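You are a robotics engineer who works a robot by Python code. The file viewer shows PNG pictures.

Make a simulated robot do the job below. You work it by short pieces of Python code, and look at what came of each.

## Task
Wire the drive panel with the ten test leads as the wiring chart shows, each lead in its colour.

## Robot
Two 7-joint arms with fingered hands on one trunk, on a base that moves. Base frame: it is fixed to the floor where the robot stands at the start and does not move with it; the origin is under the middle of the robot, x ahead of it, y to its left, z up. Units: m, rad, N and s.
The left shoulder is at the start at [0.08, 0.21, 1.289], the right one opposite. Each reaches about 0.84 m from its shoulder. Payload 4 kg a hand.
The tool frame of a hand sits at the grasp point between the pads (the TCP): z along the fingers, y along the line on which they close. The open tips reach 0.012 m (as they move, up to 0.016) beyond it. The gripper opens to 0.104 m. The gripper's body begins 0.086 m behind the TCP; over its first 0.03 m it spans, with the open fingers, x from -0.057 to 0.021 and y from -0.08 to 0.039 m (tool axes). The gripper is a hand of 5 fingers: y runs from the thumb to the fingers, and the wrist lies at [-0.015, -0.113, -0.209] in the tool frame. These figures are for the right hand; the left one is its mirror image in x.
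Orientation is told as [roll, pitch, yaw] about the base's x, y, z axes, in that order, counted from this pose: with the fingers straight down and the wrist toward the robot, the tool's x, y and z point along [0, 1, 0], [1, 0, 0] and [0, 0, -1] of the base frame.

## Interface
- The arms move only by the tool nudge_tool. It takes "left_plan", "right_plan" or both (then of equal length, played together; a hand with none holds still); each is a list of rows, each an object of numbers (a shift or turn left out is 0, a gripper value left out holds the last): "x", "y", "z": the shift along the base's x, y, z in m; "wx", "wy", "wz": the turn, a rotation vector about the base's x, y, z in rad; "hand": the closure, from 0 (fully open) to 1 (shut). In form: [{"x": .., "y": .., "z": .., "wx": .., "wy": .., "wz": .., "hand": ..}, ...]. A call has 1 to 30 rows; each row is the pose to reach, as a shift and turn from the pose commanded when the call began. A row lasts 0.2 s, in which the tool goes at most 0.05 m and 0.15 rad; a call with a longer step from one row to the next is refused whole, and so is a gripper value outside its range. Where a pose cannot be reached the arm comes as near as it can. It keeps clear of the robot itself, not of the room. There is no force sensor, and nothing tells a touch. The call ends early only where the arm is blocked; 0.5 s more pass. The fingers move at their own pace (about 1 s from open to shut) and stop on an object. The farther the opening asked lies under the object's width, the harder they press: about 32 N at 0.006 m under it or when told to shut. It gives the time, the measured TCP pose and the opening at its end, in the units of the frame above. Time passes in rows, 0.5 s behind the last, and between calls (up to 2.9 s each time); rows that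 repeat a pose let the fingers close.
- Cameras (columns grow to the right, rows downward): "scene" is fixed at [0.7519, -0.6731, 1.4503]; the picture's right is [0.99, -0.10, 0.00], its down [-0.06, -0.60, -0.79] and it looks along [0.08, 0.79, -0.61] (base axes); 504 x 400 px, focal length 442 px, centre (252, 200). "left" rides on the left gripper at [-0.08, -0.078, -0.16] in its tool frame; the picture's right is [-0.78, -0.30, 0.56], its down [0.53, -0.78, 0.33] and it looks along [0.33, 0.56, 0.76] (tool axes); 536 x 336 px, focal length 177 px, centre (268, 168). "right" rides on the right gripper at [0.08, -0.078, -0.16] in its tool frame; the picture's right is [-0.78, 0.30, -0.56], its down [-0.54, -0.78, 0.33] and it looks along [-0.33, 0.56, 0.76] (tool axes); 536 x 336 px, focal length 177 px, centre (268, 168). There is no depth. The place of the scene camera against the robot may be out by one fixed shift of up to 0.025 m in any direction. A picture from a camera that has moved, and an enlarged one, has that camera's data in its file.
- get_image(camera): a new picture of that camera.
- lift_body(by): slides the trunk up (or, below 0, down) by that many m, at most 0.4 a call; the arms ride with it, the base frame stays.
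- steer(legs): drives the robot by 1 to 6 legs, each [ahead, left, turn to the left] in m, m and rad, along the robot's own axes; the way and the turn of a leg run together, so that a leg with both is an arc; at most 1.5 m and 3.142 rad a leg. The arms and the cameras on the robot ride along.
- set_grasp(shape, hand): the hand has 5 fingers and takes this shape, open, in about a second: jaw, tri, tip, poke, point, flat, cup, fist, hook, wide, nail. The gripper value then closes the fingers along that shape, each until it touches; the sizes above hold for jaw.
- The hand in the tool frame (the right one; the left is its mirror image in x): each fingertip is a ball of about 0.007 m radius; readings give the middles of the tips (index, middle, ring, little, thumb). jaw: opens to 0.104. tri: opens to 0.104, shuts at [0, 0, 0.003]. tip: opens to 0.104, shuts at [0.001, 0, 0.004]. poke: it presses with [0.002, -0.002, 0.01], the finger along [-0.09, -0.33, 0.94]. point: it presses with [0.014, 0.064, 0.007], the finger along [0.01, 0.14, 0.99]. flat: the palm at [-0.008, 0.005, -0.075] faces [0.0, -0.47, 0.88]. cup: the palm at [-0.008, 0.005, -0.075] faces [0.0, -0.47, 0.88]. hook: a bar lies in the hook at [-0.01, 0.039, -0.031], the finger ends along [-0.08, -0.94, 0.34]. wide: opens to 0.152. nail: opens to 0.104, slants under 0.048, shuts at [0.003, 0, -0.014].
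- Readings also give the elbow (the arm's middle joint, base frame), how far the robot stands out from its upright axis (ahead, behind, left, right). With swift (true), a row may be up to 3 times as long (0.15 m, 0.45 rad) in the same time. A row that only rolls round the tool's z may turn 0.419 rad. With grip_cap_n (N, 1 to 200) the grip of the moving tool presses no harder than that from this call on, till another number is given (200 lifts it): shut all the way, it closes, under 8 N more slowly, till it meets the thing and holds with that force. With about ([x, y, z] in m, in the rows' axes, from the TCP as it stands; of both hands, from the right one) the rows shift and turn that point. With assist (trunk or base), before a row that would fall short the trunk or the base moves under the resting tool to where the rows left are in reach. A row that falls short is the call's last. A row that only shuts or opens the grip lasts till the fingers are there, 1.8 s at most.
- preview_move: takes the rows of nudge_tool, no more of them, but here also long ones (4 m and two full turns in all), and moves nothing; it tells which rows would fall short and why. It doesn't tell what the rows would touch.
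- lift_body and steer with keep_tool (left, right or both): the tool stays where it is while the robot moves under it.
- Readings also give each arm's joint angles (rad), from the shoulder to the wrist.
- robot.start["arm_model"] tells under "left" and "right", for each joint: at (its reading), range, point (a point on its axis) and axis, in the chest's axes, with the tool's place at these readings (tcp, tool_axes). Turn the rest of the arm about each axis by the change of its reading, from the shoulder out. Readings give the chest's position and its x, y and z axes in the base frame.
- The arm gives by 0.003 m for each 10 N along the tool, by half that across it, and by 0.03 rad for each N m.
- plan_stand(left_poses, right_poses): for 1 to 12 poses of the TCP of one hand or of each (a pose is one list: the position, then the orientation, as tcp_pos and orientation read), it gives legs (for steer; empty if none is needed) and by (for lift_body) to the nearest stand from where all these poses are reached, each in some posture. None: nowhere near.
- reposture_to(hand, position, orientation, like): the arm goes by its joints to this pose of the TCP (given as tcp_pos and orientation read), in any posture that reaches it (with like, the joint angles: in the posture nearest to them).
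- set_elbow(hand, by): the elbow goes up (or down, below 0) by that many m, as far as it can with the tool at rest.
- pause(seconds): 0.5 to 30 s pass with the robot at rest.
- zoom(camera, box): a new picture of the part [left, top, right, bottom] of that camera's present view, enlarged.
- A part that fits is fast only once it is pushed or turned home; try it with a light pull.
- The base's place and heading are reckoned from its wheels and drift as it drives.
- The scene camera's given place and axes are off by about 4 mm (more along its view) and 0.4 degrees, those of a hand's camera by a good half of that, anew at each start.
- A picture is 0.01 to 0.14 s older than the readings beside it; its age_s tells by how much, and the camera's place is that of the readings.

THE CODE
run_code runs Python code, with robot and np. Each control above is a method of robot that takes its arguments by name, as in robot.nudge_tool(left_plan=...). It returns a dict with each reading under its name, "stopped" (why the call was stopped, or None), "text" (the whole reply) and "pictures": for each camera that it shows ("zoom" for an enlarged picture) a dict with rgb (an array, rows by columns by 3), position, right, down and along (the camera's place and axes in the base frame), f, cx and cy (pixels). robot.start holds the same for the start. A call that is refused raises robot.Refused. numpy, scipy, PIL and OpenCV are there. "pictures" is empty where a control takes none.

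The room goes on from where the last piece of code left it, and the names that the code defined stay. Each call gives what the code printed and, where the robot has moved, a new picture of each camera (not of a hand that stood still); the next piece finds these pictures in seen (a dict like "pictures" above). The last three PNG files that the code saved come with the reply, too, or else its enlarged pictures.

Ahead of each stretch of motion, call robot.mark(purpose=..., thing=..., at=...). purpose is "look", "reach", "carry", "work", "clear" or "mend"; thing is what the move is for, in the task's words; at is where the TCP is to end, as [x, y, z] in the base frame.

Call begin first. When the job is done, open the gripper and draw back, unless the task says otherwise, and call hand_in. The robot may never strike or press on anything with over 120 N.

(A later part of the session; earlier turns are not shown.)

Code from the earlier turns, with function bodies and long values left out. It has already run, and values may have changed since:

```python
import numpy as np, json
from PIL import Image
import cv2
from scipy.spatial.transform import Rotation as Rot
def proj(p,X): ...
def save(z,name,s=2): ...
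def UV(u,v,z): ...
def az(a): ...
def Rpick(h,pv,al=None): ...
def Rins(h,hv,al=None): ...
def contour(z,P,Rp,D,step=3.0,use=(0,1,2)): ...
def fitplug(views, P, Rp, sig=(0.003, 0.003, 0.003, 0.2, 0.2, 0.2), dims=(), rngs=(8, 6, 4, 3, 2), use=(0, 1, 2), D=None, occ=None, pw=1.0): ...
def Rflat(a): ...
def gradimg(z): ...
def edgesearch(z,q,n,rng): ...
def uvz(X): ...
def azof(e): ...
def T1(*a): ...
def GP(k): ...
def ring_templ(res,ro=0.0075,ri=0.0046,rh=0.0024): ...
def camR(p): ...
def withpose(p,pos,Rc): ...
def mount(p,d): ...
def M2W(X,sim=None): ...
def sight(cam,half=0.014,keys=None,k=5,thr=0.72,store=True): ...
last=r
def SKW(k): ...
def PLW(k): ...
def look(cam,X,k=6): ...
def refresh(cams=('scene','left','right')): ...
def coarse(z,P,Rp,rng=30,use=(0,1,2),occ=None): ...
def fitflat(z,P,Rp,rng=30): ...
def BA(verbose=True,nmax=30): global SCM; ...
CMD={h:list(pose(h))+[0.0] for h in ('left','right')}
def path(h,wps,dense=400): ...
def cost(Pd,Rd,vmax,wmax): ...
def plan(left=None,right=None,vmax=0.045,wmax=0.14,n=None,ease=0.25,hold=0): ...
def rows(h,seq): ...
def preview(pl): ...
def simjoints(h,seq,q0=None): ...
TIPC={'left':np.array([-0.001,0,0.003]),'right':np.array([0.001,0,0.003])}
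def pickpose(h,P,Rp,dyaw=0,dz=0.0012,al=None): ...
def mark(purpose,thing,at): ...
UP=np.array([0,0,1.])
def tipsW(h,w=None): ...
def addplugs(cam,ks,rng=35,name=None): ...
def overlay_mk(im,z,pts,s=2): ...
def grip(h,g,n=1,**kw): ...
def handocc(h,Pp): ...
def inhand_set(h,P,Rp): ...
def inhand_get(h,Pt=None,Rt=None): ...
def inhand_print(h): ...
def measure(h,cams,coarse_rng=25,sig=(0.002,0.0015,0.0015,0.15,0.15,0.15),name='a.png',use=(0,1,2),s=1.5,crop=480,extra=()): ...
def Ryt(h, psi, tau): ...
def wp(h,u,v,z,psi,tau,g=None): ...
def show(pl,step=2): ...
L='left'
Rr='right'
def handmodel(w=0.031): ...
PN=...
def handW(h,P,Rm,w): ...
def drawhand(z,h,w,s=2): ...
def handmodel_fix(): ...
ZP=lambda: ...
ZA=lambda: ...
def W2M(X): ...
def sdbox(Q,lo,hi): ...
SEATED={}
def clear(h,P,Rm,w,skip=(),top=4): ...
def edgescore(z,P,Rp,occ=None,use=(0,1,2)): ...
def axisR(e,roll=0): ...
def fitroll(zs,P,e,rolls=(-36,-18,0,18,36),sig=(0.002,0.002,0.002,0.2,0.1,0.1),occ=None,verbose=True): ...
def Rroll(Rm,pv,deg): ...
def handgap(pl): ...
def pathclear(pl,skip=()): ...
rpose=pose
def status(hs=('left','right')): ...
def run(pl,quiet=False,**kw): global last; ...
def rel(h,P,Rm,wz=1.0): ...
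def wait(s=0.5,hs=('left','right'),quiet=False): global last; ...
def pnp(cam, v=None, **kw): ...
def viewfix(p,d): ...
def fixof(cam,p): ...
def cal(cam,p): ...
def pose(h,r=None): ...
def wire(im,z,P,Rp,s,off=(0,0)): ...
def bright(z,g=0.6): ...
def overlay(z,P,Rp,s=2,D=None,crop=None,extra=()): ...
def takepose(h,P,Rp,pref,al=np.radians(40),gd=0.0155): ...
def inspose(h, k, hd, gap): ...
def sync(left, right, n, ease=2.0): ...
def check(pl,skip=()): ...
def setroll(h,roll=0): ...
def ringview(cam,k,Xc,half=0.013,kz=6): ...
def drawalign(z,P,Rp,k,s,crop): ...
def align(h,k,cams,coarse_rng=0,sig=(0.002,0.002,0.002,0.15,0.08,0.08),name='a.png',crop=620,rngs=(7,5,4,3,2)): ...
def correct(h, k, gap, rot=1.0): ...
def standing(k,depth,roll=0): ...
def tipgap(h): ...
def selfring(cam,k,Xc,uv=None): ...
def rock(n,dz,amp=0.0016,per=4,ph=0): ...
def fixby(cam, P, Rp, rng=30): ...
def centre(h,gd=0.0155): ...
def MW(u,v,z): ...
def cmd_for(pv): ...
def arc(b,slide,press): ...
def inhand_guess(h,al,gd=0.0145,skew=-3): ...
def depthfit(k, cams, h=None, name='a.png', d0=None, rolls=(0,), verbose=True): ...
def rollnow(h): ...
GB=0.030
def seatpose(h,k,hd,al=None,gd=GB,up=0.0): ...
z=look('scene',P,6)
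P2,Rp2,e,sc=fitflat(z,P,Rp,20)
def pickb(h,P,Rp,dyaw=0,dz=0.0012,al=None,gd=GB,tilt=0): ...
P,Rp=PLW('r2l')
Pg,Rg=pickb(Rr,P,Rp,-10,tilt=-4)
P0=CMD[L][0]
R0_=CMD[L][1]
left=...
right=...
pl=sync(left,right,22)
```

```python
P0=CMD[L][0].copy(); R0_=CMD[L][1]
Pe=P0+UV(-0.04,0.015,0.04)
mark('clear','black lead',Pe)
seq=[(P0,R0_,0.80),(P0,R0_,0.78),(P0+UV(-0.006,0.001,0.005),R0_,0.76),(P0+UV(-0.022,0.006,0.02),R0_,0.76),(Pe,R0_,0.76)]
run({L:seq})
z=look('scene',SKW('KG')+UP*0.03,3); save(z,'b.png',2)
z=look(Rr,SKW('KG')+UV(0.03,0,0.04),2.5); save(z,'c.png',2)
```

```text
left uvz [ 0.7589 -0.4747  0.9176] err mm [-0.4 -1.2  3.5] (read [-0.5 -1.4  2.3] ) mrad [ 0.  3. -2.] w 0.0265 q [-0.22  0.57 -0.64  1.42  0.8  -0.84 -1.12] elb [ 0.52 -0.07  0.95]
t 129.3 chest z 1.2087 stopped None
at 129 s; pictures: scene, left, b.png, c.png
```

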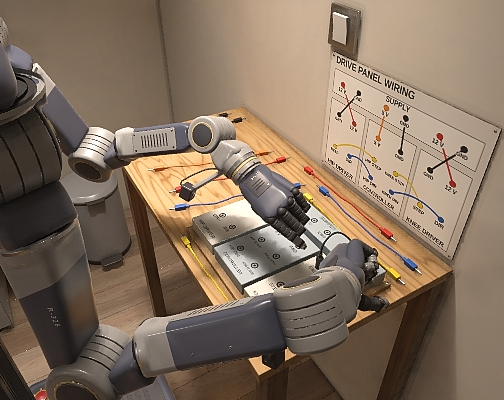

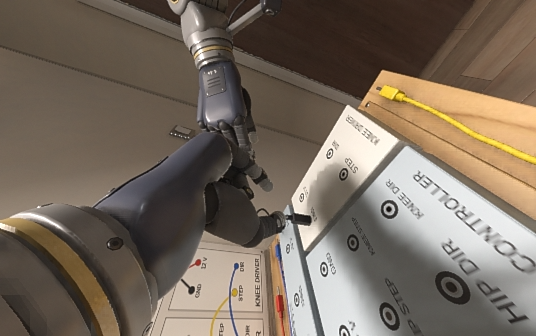

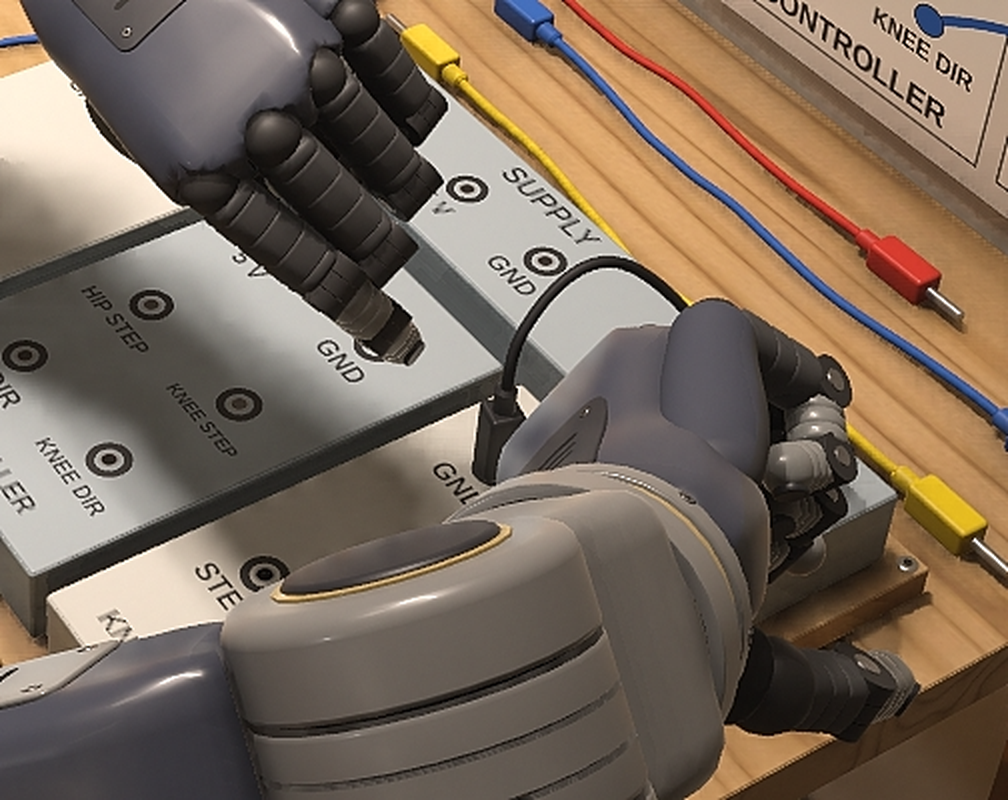

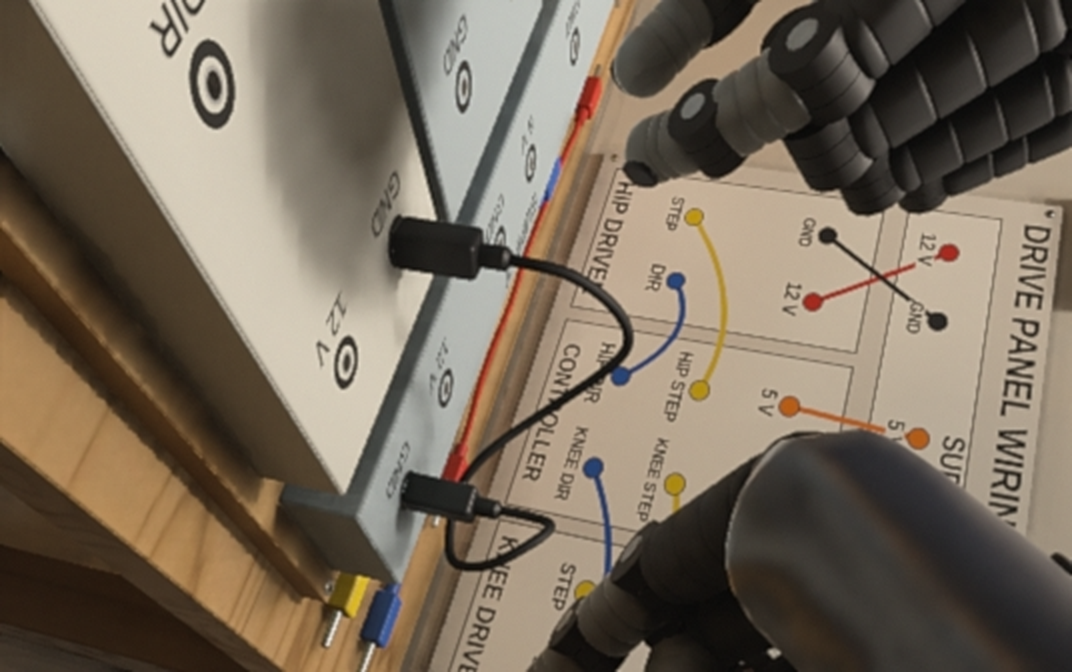

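```python
P,Rp=PLW('r2l'); Pg,Rg=pickb(Rr,P,Rp,-10,tilt=-4)
left=[(UV(0.745,-0.42,0.945),Ryt(L,-102,53),0.76),(UV(0.73,-0.30,0.965),Ryt(L,-102,53),0.76),(UV(0.73,-0.17,0.955),Ryt(L,-102,53),0.76),(UV(0.73,-0.14,0.945),Ryt(L,-102,53),0.76)]
right=[(UV(0.80,-0.62,0.99),Ryt(Rr,66,45),0.74),(UV(0.89,-0.46,1.01),Ryt(Rr,30,10),0.76),(UV(0.975,-0.25,0.91),Ryt(Rr,-5,-30),0.78),(Pg+UV(-0.004,0,0.03),Rg,0.78)]
pl=sync(left,right,20); check(pl,skip=())
mark('reach','red lead',right[-1][0])
run(pl)
pnp(Rr); pnp(L)
z=look(Rr,P,4); P2,Rp2,e,sc=fitflat(z,P,Rp,25); print(uvz(P2),azof(Rp2[:,0]),e,sc)
Image.fromarray(overlay(z,P2,Rp2,s=2)).save('a.png')
z=look('scene',SKW('KG')+UV(0.04,0,0.03),3); save(z,'b.png',2)
```

```text
left min margin 0.43 max err 0.0 max dq 0.17
right min margin 0.49 max err 0.0 max dq 0.25
hand gap 0.078
left tightest ((50.8, 'KG', 'thumb tip'), 0)
right tightest ((7.0, 'wall', 'index mid'), 19)
tcp dist [0.168 0.195 0.219 0.225 0.227 0.232 0.235 0.243 0.262 0.295]
left max step 0.021 0.141
right max step 0.044 0.141
['every row is in reach']
left uvz [ 0.7282 -0.1397  0.9488] err mm [-1.8  0.3  3.8] (read [ 1.7 -0.3  2.8] ) mrad [-1.  1. -0.] w 0.0265 q [ 0.55  0.03 -0.32  2.11  0.96 -1.54 -2.04] elb [ 0.36 -0.05  0.91]
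right uvz [ 1.0023 -0.1971  0.8399] err mm [-1.3 -0.2  1.2] (read [-0.5 -0.2  0.6] ) mrad [-1. -2. -1.] w 0.0232 q [-0.16  0.85 -0.43  0.68  0.41 -0.55  0.73] elb [ 0.58 -0.44  1.  ]
t 134.4 chest z 1.2078 stopped None
  pnp right 0 [0. 0. 0. 0. 0. 0.] px None
left 18 mean off mm [ 0.54 -0.29] score 0.92
  pnp left 18 [ 0.2 -0.5 -0.7 -0.3 -1.6  0.7] px 0.02
[ 1.0068 -0.1643  0.8057] 90.64772532033534 0.3805487716177417 8.056714478796312
at 134 s; pictures: scene, right, left, a.png, b.png
```

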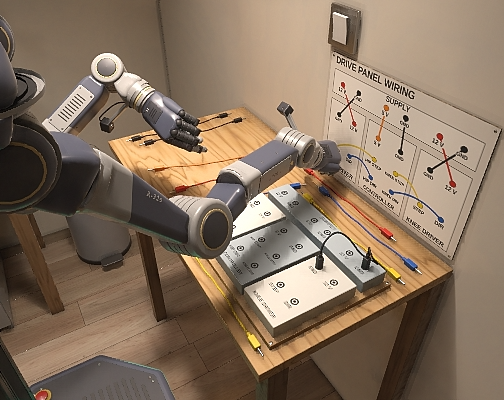

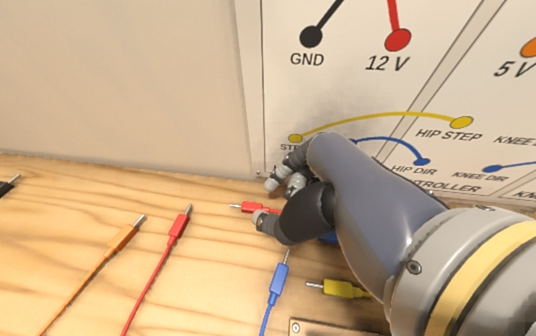

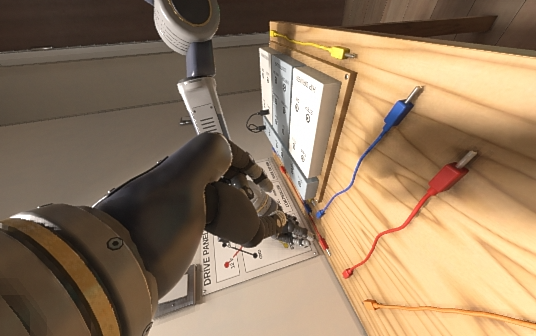

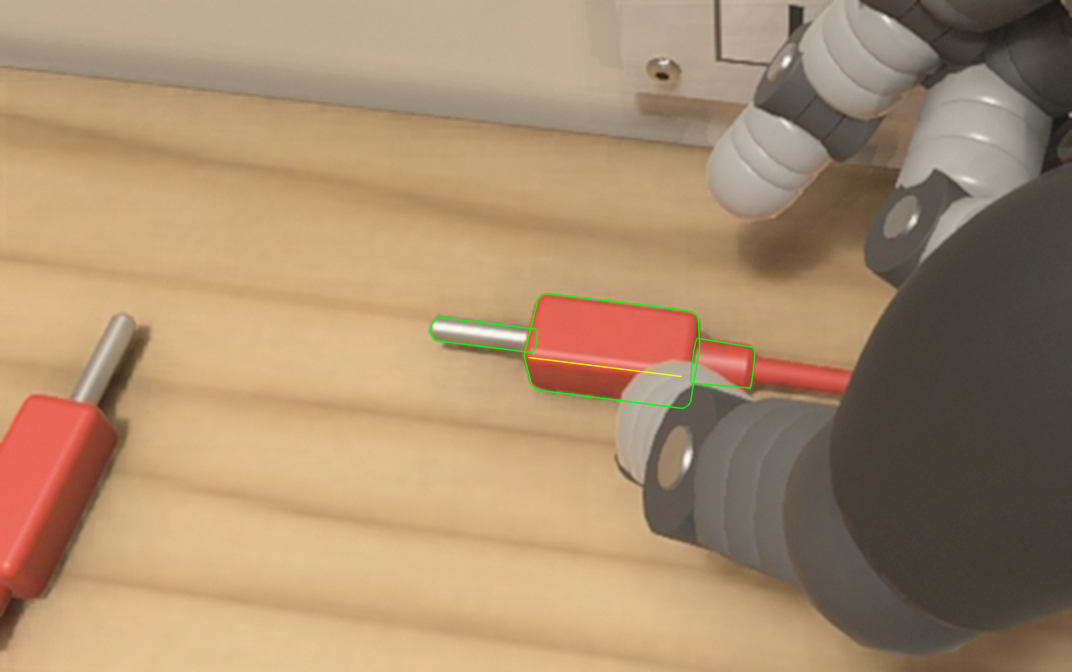

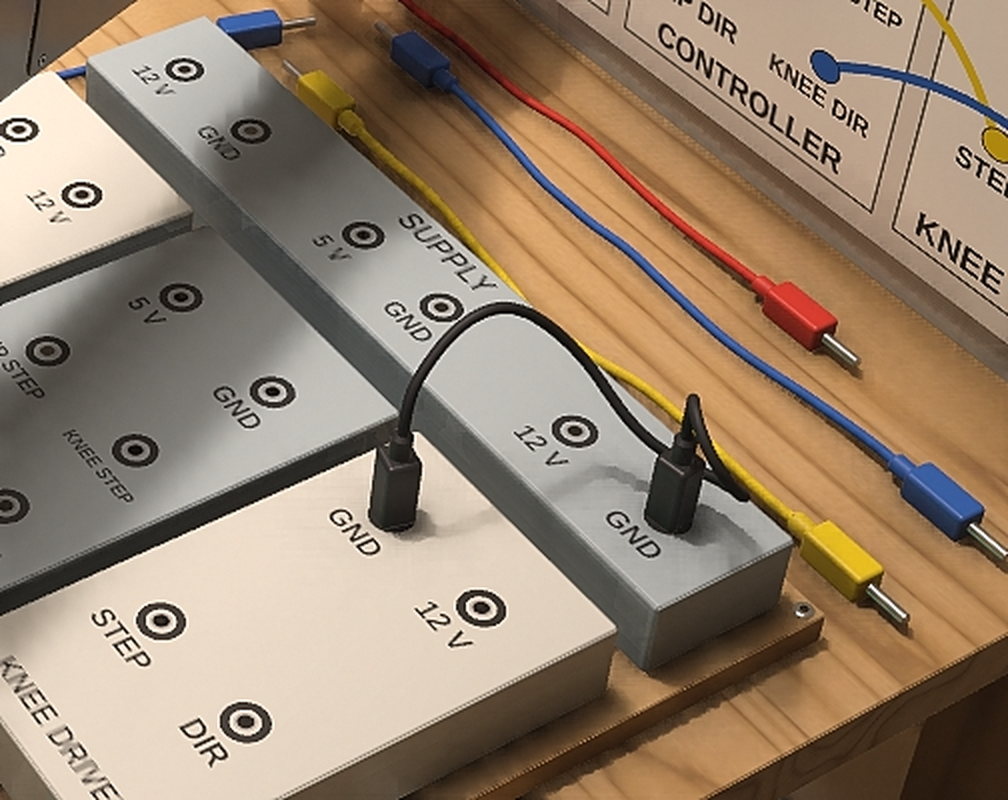

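```python
Pg,Rg=pickb(Rr,P2,Rp2,-10,tilt=-4); Pg,Rg=rel(Rr,Pg,Rg,0); print(uvz(Pg))
Pg[2]=0.8092
mark('reach','red lead',Pg)
pl=plan(right=[(Pg,Rg,0.80)],vmax=0.012)
run(pl)
z=look(Rr,P2,5); P3,Rp3,e,sc=fitflat(z,P2,Rp2,25); inhand_set(Rr,P3,Rp3); inhand_print(Rr); print(uvz(P3),tipgap(Rr),'centre',uvz(centre(Rr,GB)))
Image.fromarray(overlay(z,P3,Rp3,s=2)).save('a.png')
z=look(L,P2,6); save(z,'b.png',2)
```

```text
[ 1.0079 -0.1966  0.8087]
right uvz [ 1.0073 -0.1988  0.8137] err mm [-0.6 -2.2  4.5] (read [-0.3 -0.1  3.3] ) mrad [ 2. -2.  5.] w 0.0202 q [-0.18  0.88 -0.42  0.53  0.49 -0.44  0.65] elb [ 0.59 -0.44  1.  ]
t 135.6 chest z 1.2082 stopped None
right in hand: alpha 36.4 skew -9.3 roll -4.2 tip [35.3 -8.7 35.9] pinch in plug [-31.8  -0.6   5.6]
[ 1.0072 -0.1646  0.8057] (35.8, [-0.0001, 0.0179, 0.0036], [0.0011, -0.0179, 0.0032], 0.0202) centre [ 0.0006  0.0015 -0.0057]
at 136 s; pictures: scene, right, a.png, b.png
```

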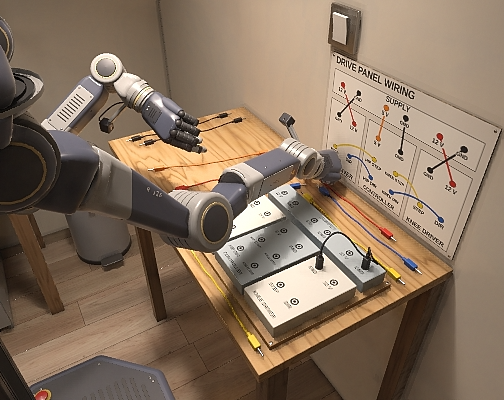

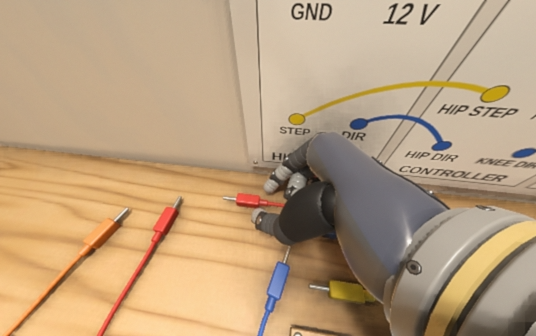

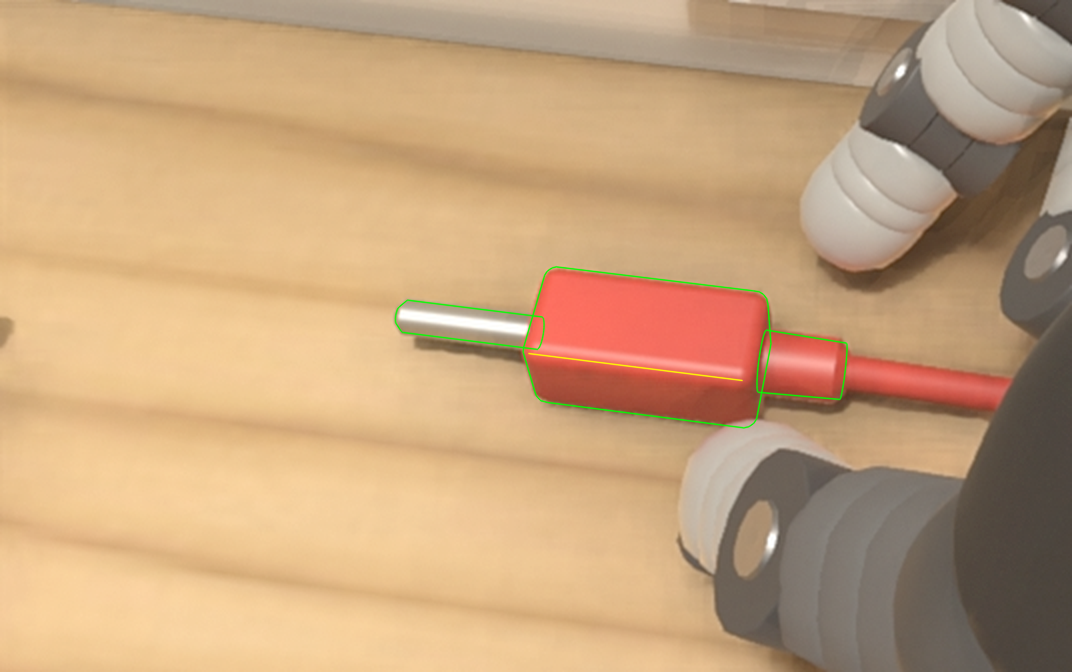

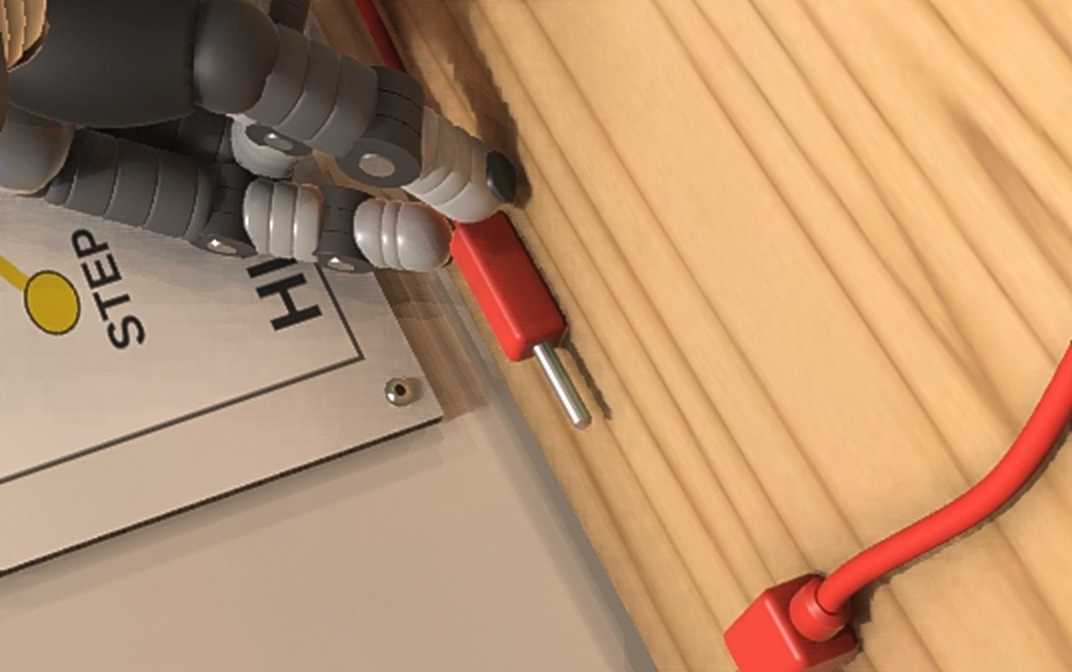

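```python
def drawtips(im,z,h,s,PR=None):
    Pt,Rt=PR or pose(h); f=np.array(last[h+'_fingertips'])
    for i in (0,4):
        X=Pt+Rt@f[i]; u=proj(z,X)*s; r=0.007*z['f']/((X-z['position'])@z['along'])*s
        cv2.circle(im,(int(u[0]),int(u[1])),int(r),(255,0,255),1,cv2.LINE_AA); cv2.drawMarker(im,(int(u[0]),int(u[1])),(255,0,255),cv2.MARKER_CROSS,8,1)
    return im
refresh(); pnp(L)
zl=look(L,P3,6); zr=look(Rr,P3-Rp3[:,0]*0.02,5); zs_=look('scene',P3,6)
Image.fromarray(drawtips(overlay(zl,P3,Rp3,s=2),zl,Rr,2)).save('a.png')
Image.fromarray(drawtips(overlay(zr,P3,Rp3,s=2),zr,Rr,2)).save('b.png')
print(uvz(pose(Rr)[0]),uvz(rpose(Rr)[0]))
```

```text
left 18 mean off mm [-1.85  2.72] score 0.91
  pnp left 17 [-0.3 -1.3  0.7 -0.2 -0.7  0.3] px 0.02
[ 1.0073 -0.1988  0.8137] [ 1.0076 -0.1967  0.8125]
at 136 s; pictures: a.png, b.png
```

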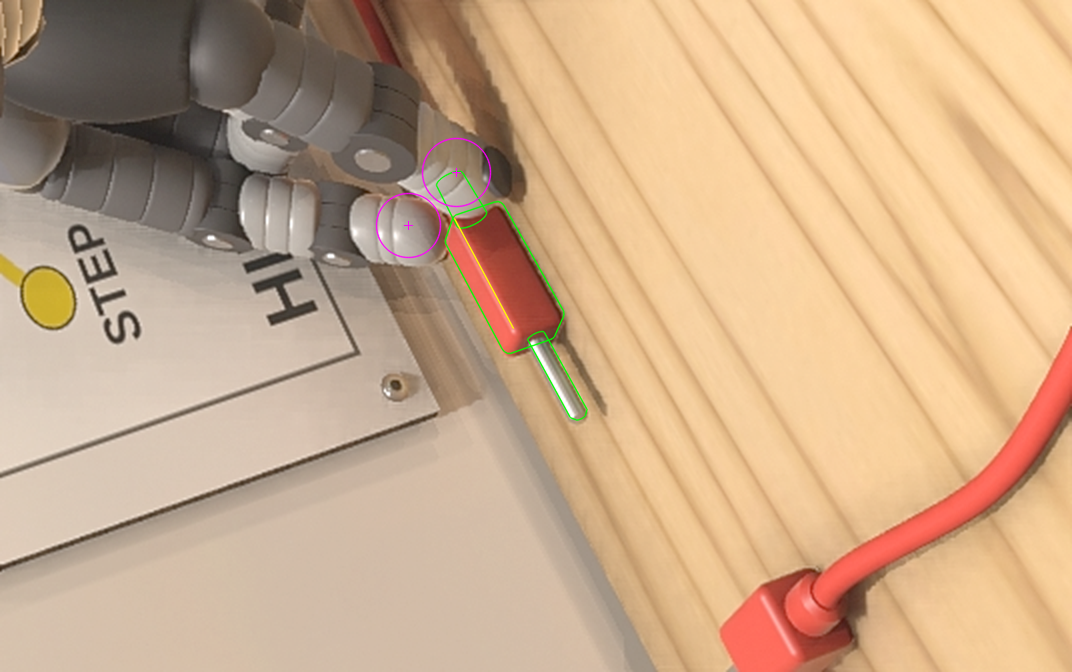

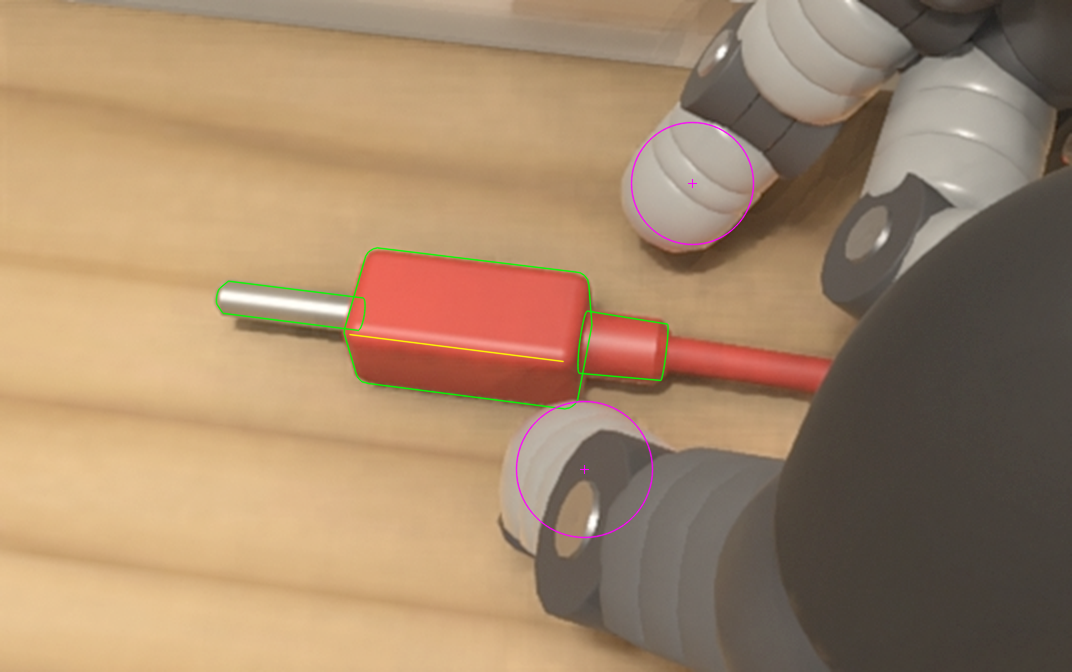

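```python
Rg2=pickb(Rr,P3,Rp3,-10,tilt=-1)[1]; Pg2=CMD[Rr][0]+UV(0,0.0005,0.0)
mark('reach','red lead',Pg2)
run({Rr:[(Pg2,Rot.from_matrix([Rg,Rg2]).mean().as_matrix(),1.0),(Pg2,Rg2,1.0),(Pg2,Rg2,1.0),(Pg2,Rg2,1.0),(Pg2,Rg2,1.0),(Pg2,Rg2,1.0)]},grip_cap_n=6)
print(tipgap(Rr))
pnp(L)
inhand_set(Rr,P3,Rp3)
zs=measure(Rr,[Rr,L],coarse_rng=20,s=2,crop=560)
```

```text
right uvz [ 1.0075 -0.1957  0.812 ] err mm [-0.4  0.4  2.8] (read [-0.5  0.4  2.4] ) mrad [ 1. -2.  4.] w 0.0024 q [-0.19  0.91 -0.41  0.49  0.51 -0.48  0.65] elb [ 0.59 -0.43  1.01]
t 137.3 chest z 1.2085 stopped None
(16.6, [0.0015, 0.0057, 0.0044], [0.0018, -0.0109, 0.0032], 0.0024)
left 18 mean off mm [-1.64  2.53] score 0.91
  pnp left 18 [-0.3 -1.2  0.6 -0.2 -0.6  0.3] px 0.01
right in hand: alpha 34.0 skew -2.3 roll 2.8 tip [39.3 -4.7 33.4] pinch in plug [-31.5  -0.3   3.4]
  rms 0.55 pin dir [0.1245 0.9909 0.052 ] tip [ 1.0114 -0.1442  0.8089]
at 137 s; pictures: scene, right, a.png
```

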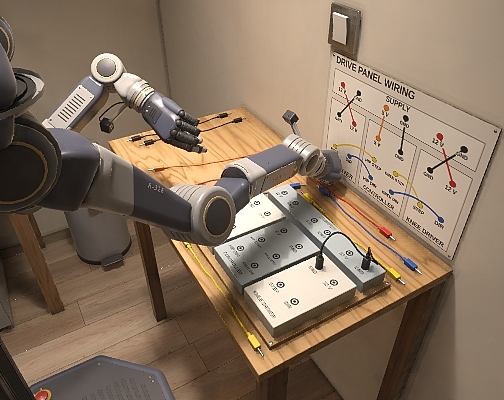

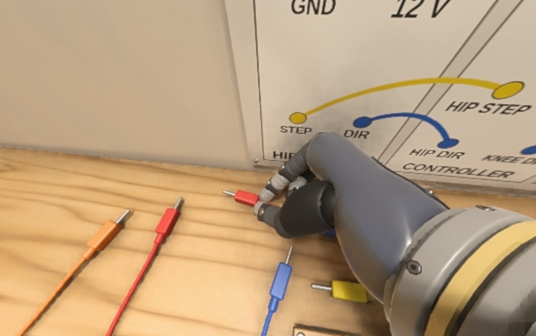

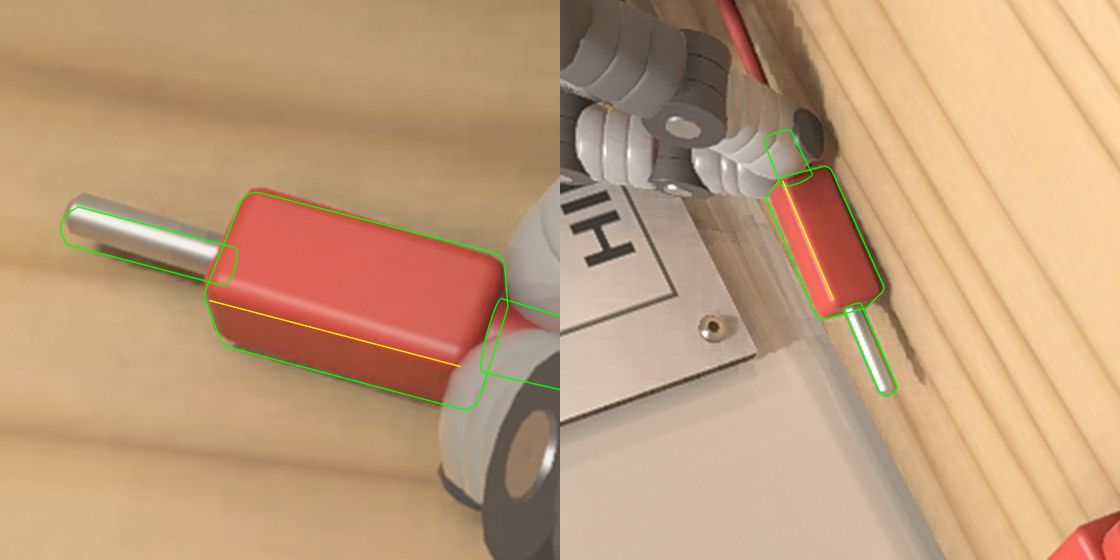

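```python
P0=CMD[Rr][0].copy()
right=[(P0+UV(-0.003,-0.003,0.025),CMD[Rr][1]),wp(Rr,0.99,-0.25,0.91,-5,-10),wp(Rr,0.975,-0.33,1.0,5,25),wp(Rr,0.95,-0.37,1.08,25,50),wp(Rr,0.88,-0.36,1.13,62,53),wp(Rr,0.82,-0.35,1.13,90,53)]
pl=plan(right=right); print(len(pl[Rr])); check(pl); show(pl,3)
```

```text
25
right min margin 0.42 max err 0.0 max dq 0.18
hand gap 0.135
right tightest ((3.5, 'wall', 'index mid'), 0)
tcp dist [0.313 0.296 0.285 0.287 0.301 0.318 0.337 0.346 0.34  0.328 0.31  0.297
 0.294]
right max step 0.027 0.137
['every row is in reach']
right min margin 0.42 max err 0.0 max dq 0.18
   [ 1.008 -0.196  0.811] [-0.2   0.92 -0.41  0.47  0.51 -0.47  0.65  0.    0.43]
   [ 0.998 -0.216  0.871] [-0.15  0.95 -0.46  0.73  0.3  -0.84  0.76  0.    0.69]
   [ 0.987 -0.266  0.929] [-0.14  1.08 -0.57  0.81  0.17 -1.22  0.64  0.    0.77]
   [ 0.978 -0.321  0.987] [-0.12  1.18 -0.68  0.88  0.06 -1.46  0.4   0.    0.54]
   [ 0.963 -0.36   1.049] [-0.03  1.16 -0.76  1.14 -0.05 -1.57  0.07  0.    0.44]
   [ 0.936 -0.369  1.098] [ 0.09  1.08 -0.76  1.48 -0.04 -1.56 -0.3   0.    0.44]
   [ 0.887 -0.361  1.129] [ 0.28  1.02 -0.72  1.81  0.31 -1.52 -0.64  0.    0.48]
   [ 0.838 -0.353  1.13 ] [ 0.55  1.   -0.78  1.96  0.83 -1.4  -0.91  0.    0.6 ]
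   [ 0.82 -0.35  1.13] [ 0.7   1.07 -0.88  1.98  1.07 -1.3  -0.99  0.    0.59]
at 137 s; pictures: scene
```

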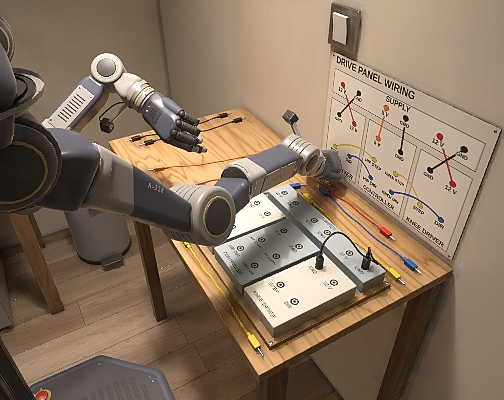

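```python
mark('carry','red lead',right[-1][0])
pl=plan(right=right[:2]); run(pl)
print(tipgap(Rr)); pnp(L)
zs=measure(Rr,[Rr,L],coarse_rng=20,s=2,crop=560)
z=look('scene',UV(0.99,-0.33,0.85),3); save(z,'b.png',2)
```

```text
right uvz [ 0.9891 -0.2515  0.9117] err mm [-0.9 -1.5  1.7] (read [-0.7 -1.3  1. ] ) mrad [-0. -4.  0.] w 0.0012 q [-0.12  1.04 -0.57  0.81  0.23 -1.14  0.71] elb [ 0.62 -0.45  1.04]
t 138.8 chest z 1.2088 stopped None
(8.0, [0.0026, 0.0015, 0.0032], [0.0012, -0.0062, 0.0016], 0.0012)
left 16 mean off mm [-2.11  3.9 ] score 0.92
  pnp left 15 [-0.7 -1.7  0.9 -0.9 -0.7 -0.9] px 0.02
right in hand: alpha 24.2 skew -3.1 roll 2.0 tip [43.3 -9.5 34.2] pinch in plug [-34.8  -4.9  11.9]
  rms 0.2 pin dir [ 0.0313  0.9687 -0.2464] tip [ 0.9839 -0.2023  0.8855]
at 139 s; pictures: scene, right, a.png, b.png
```

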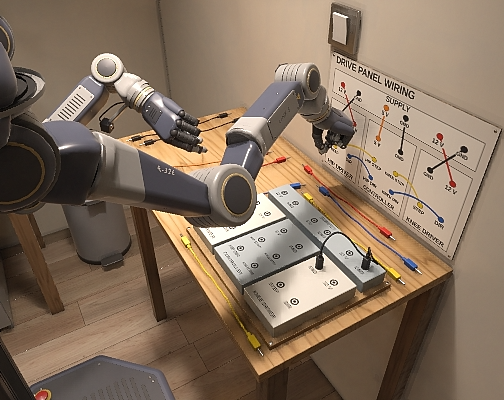

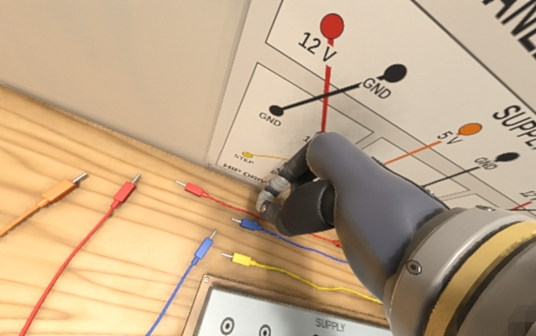

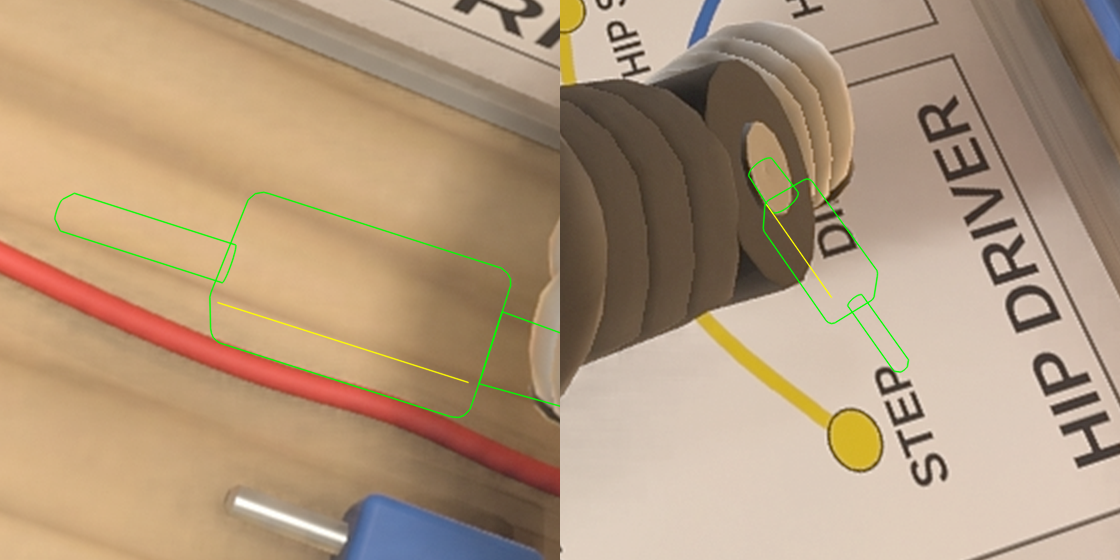

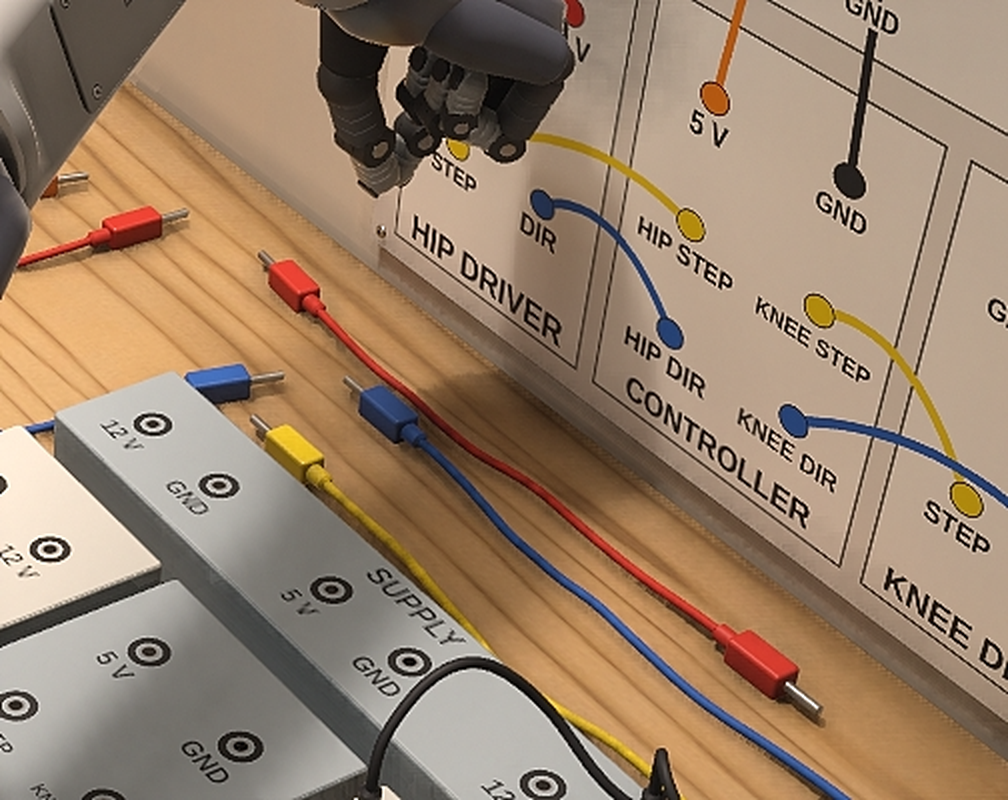

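```python
P,Rp=PLW('r2l')
zr=look(Rr,P,5); zs_=look('scene',P,6)
best=None
for da in (-12,-6,0,6,12):
    Rq=Rot.from_euler('z',np.radians(da)).as_matrix()@Rp
    o=fitflat(zr,P,Rq,70)
    print(da,uvz(o[0]),round(azof(o[1][:,0]),1),round(o[2],2),round(o[3],2))
    if best is None or o[3]>best[3]: best=o
P2,Rp2=best[:2]
P3,Rp3,e,sc=fitflat(zs_,P2,Rp2,15); print(uvz(P3),azof(Rp3[:,0]),e,sc)
Image.fromarray(np.hstack([overlay(zr,P2,Rp2,s=2,crop=500),overlay(zs_,P3,Rp3,s=2,crop=500)])).save('a.png')
```

```text
-12 [ 1.0082 -0.1603  0.8057] 82.8 0.5 5.66
-6 [ 1.0082 -0.1603  0.8057] 82.9 0.5 8.68
0 [ 1.006  -0.1603  0.8057] 88.9 0.57 5.82
6 [ 1.0067 -0.1604  0.8057] 92.3 0.46 4.67
12 [ 1.0051 -0.1766  0.8057] 102.3 0.46 4.63
[ 1.0101 -0.1608  0.8057] 83.9504321760767 0.4214339992665915 9.36575068520043
at 139 s; pictures: a.png
```

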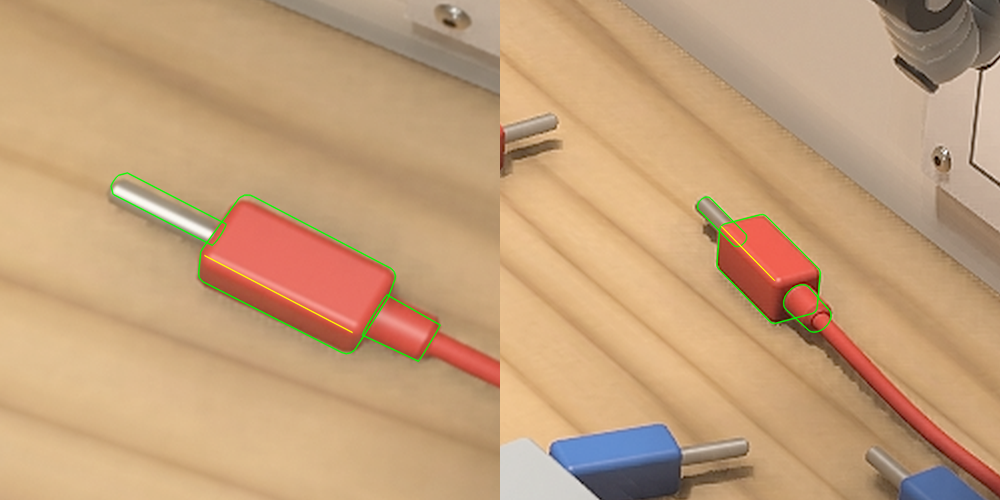

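```python
Pm=(P2+P3)/2; GS=0.0185
Pg,Rg=pickb(Rr,Pm,Rp2,-3,tilt=-1,gd=GS); Pg[2]=0.8092; print(uvz(Pg),clear(Rr,Pg,Rg,0.022))
pl=plan(right=[(Pg+UV(-0.005,-0.005,0.035),Rg,0.77),(Pg,Rg,0.77)],vmax=0.03); check(pl)
mark('mend','red lead',Pg)
run(pl)
z=look(Rr,Pm,5); P3,Rp3,e,sc=fitflat(z,Pm,Rp2,25); inhand_set(Rr,P3,Rp3); inhand_print(Rr); print(uvz(P3),tipgap(Rr),'centre',uvz(centre(Rr,GS)))
Image.fromarray(drawtips(overlay(z,P3,Rp3,s=2),z,Rr,2)).save('a.png')
```

```text
[ 1.0064 -0.1815  0.8092] [(3.1, 'wall', 'index mid'), (3.1, 'wall', 'index prox'), (5.3, 'wall', 'index tip'), (7.1, 'wall', 'mid mid')]
right min margin 0.38 max err 0.0 max dq 0.18
hand gap 0.138
right tightest ((2.8, 'wall', 'index mid'), 5)
tcp dist [0.281 0.282 0.304]
right max step 0.029 0.135
['every row is in reach']
right uvz [ 1.0071 -0.1835  0.811 ] err mm [ 0.7 -2.   1.8] (read [0.9 0.8 2.7] ) mrad [4. 0. 0.] w 0.0237 q [-0.23  0.93 -0.41  0.45  0.48 -0.46  0.71] elb [ 0.6  -0.43  1.02]
t 140.5 chest z 1.2094 stopped None
right in hand: alpha 37.2 skew -4.8 roll -1.0 tip [26.  -3.3 26.4] pinch in plug [-18.   -0.4   3.1]
[ 1.009  -0.163   0.8057] (37.5, [-0.0002, 0.0188, 0.0035], [0.0016, -0.0187, 0.0031], 0.0237) centre [ 0.0008 -0.0007 -0.0031]
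at 140 s; pictures: scene, right, a.png
```

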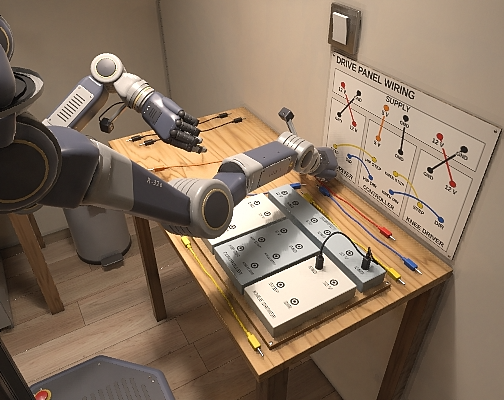

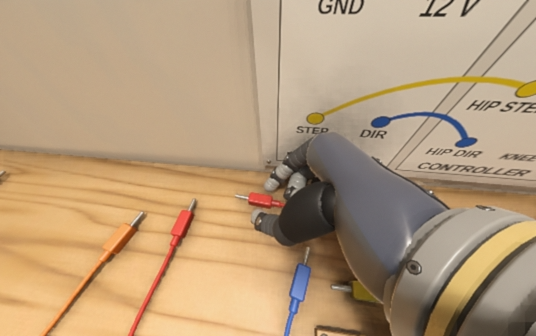

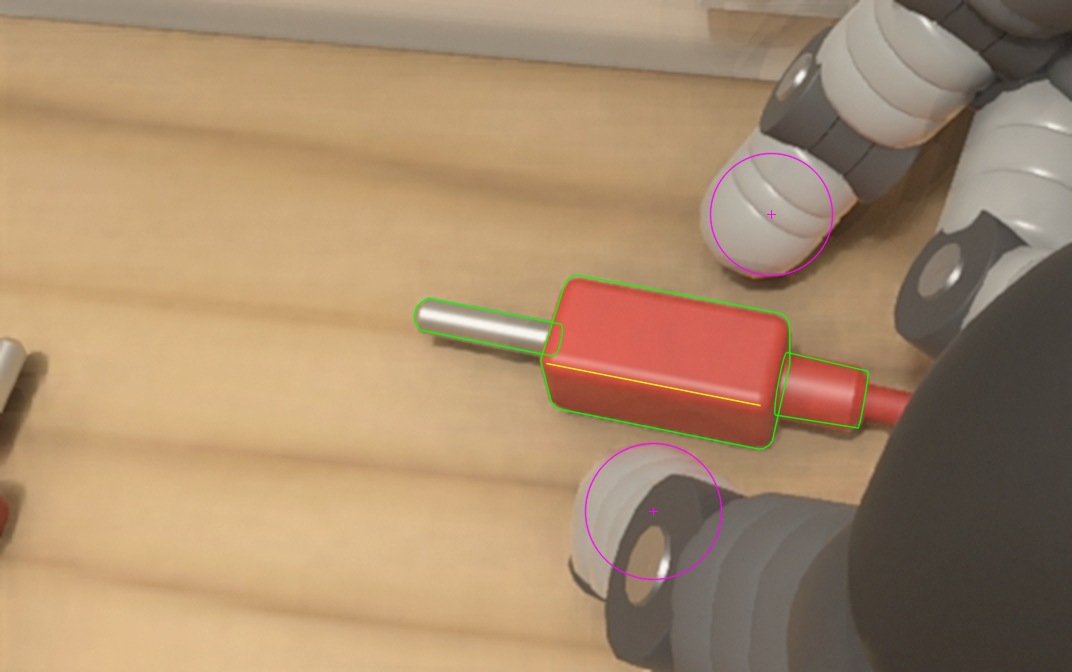

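```python
P0=CMD[Rr][0].copy(); R0_=CMD[Rr][1]
mark('reach','red lead',P0)
run({Rr:[(P0,R0_,1.0)]*5+[(P0+UV(0,0,0.004),R0_,1.0),(P0+UV(-0.002,-0.002,0.014),R0_,1.0),(P0+UV(-0.003,-0.004,0.025),R0_,1.0)]},grip_cap_n=6)
print(tipgap(Rr)); pnp(L)
zs=measure(Rr,[Rr,L],coarse_rng=20,s=2,crop=560)
```

```text
right uvz [ 1.0011 -0.1885  0.8337] err mm [-2.3 -3.  -0.5] (read [-2.2 -2.6 -0.6] ) mrad [-1.  3. -1.] w 0.0064 q [-0.19  0.89 -0.41  0.61  0.41 -0.57  0.77] elb [ 0.59 -0.43  1.01]
t 143.3 chest z 1.209 stopped None
(24.1, [0.0008, 0.0108, 0.0042], [0.0016, -0.0133, 0.0031], 0.0064)
left 18 mean off mm [ 2.25 -0.37] score 0.91
  pnp left 17 [-0.7 -1.2 -0.7  0.9 -0.8  0.8] px 0.02
right in hand: alpha 38.7 skew -4.3 roll 8.6 tip [25.2 -4.5 25.2] pinch in plug [-16.1  -1.1   1.7]
  rms 0.43 pin dir [ 0.1029  0.9942 -0.0302] tip [ 1.0029 -0.1529  0.8286]
at 143 s; pictures: scene, right, a.png
```

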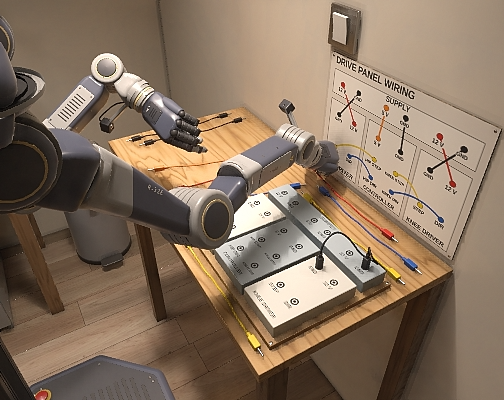

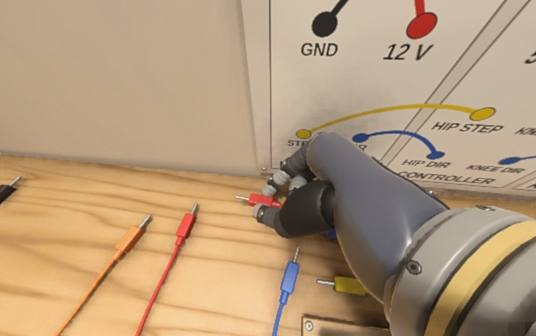

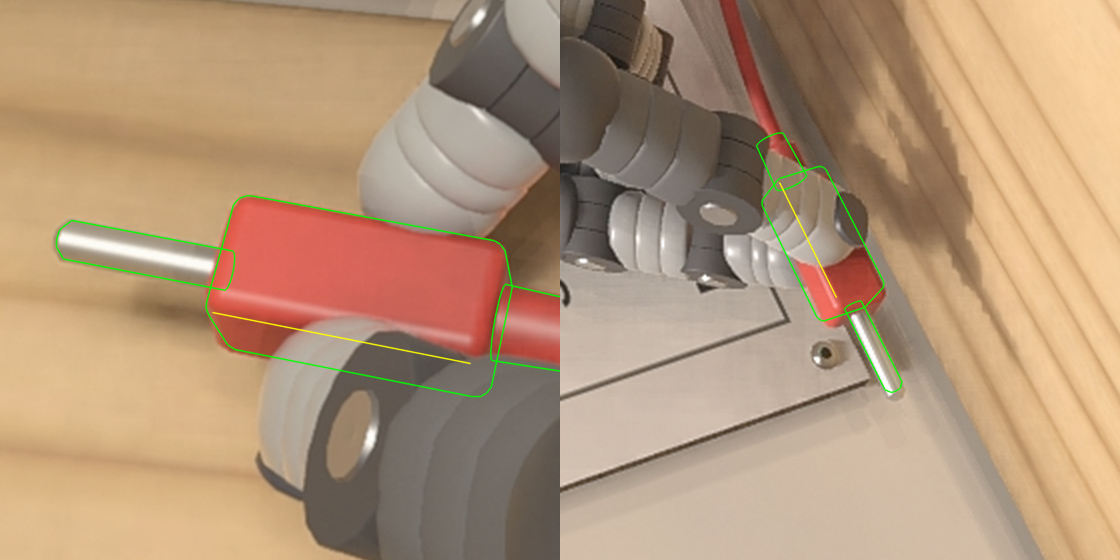

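```python
right=[wp(Rr,0.99,-0.25,0.91,-5,-10),wp(Rr,0.975,-0.33,1.0,5,25),wp(Rr,0.95,-0.37,1.07,25,48),wp(Rr,0.88,-0.36,1.115,62,53),wp(Rr,0.82,-0.35,1.115,90,53)]
pl=plan(right=right); check(pl)
mark('carry','red lead',right[-1][0])
run(pl)
print(tipgap(Rr))
z=look('scene',UV(0.84,-0.35,1.0),2.2); save(z,'b.png',2)
z=look(L,UV(0.84,-0.35,1.0),1.5); save(z,'c.png',2)
```

```text
right min margin 0.44 max err 0.0 max dq 0.18
hand gap 0.132
right tightest ((8.0, 'wall', 'index mid'), 0)
tcp dist [0.298 0.29  0.284 0.291 0.307 0.324 0.34  0.339 0.328 0.311 0.294 0.285]
right max step 0.029 0.139
['every row is in reach']
right uvz [ 0.8174 -0.3514  1.1151] err mm [-2.6 -1.4  0.1] (read [-1.2 -1.7  1. ] ) mrad [ 5.  1. -2.] w 0.0069 q [ 0.7   1.   -0.87  2.    1.03 -1.3  -1.03] elb [ 0.55 -0.64  1.04]
t 148.4 chest z 1.2083 stopped None
(23.9, [0.0008, 0.0108, 0.0042], [0.0022, -0.013, 0.003], 0.0069)
at 152 s; pictures: scene, right, b.png, c.png
```

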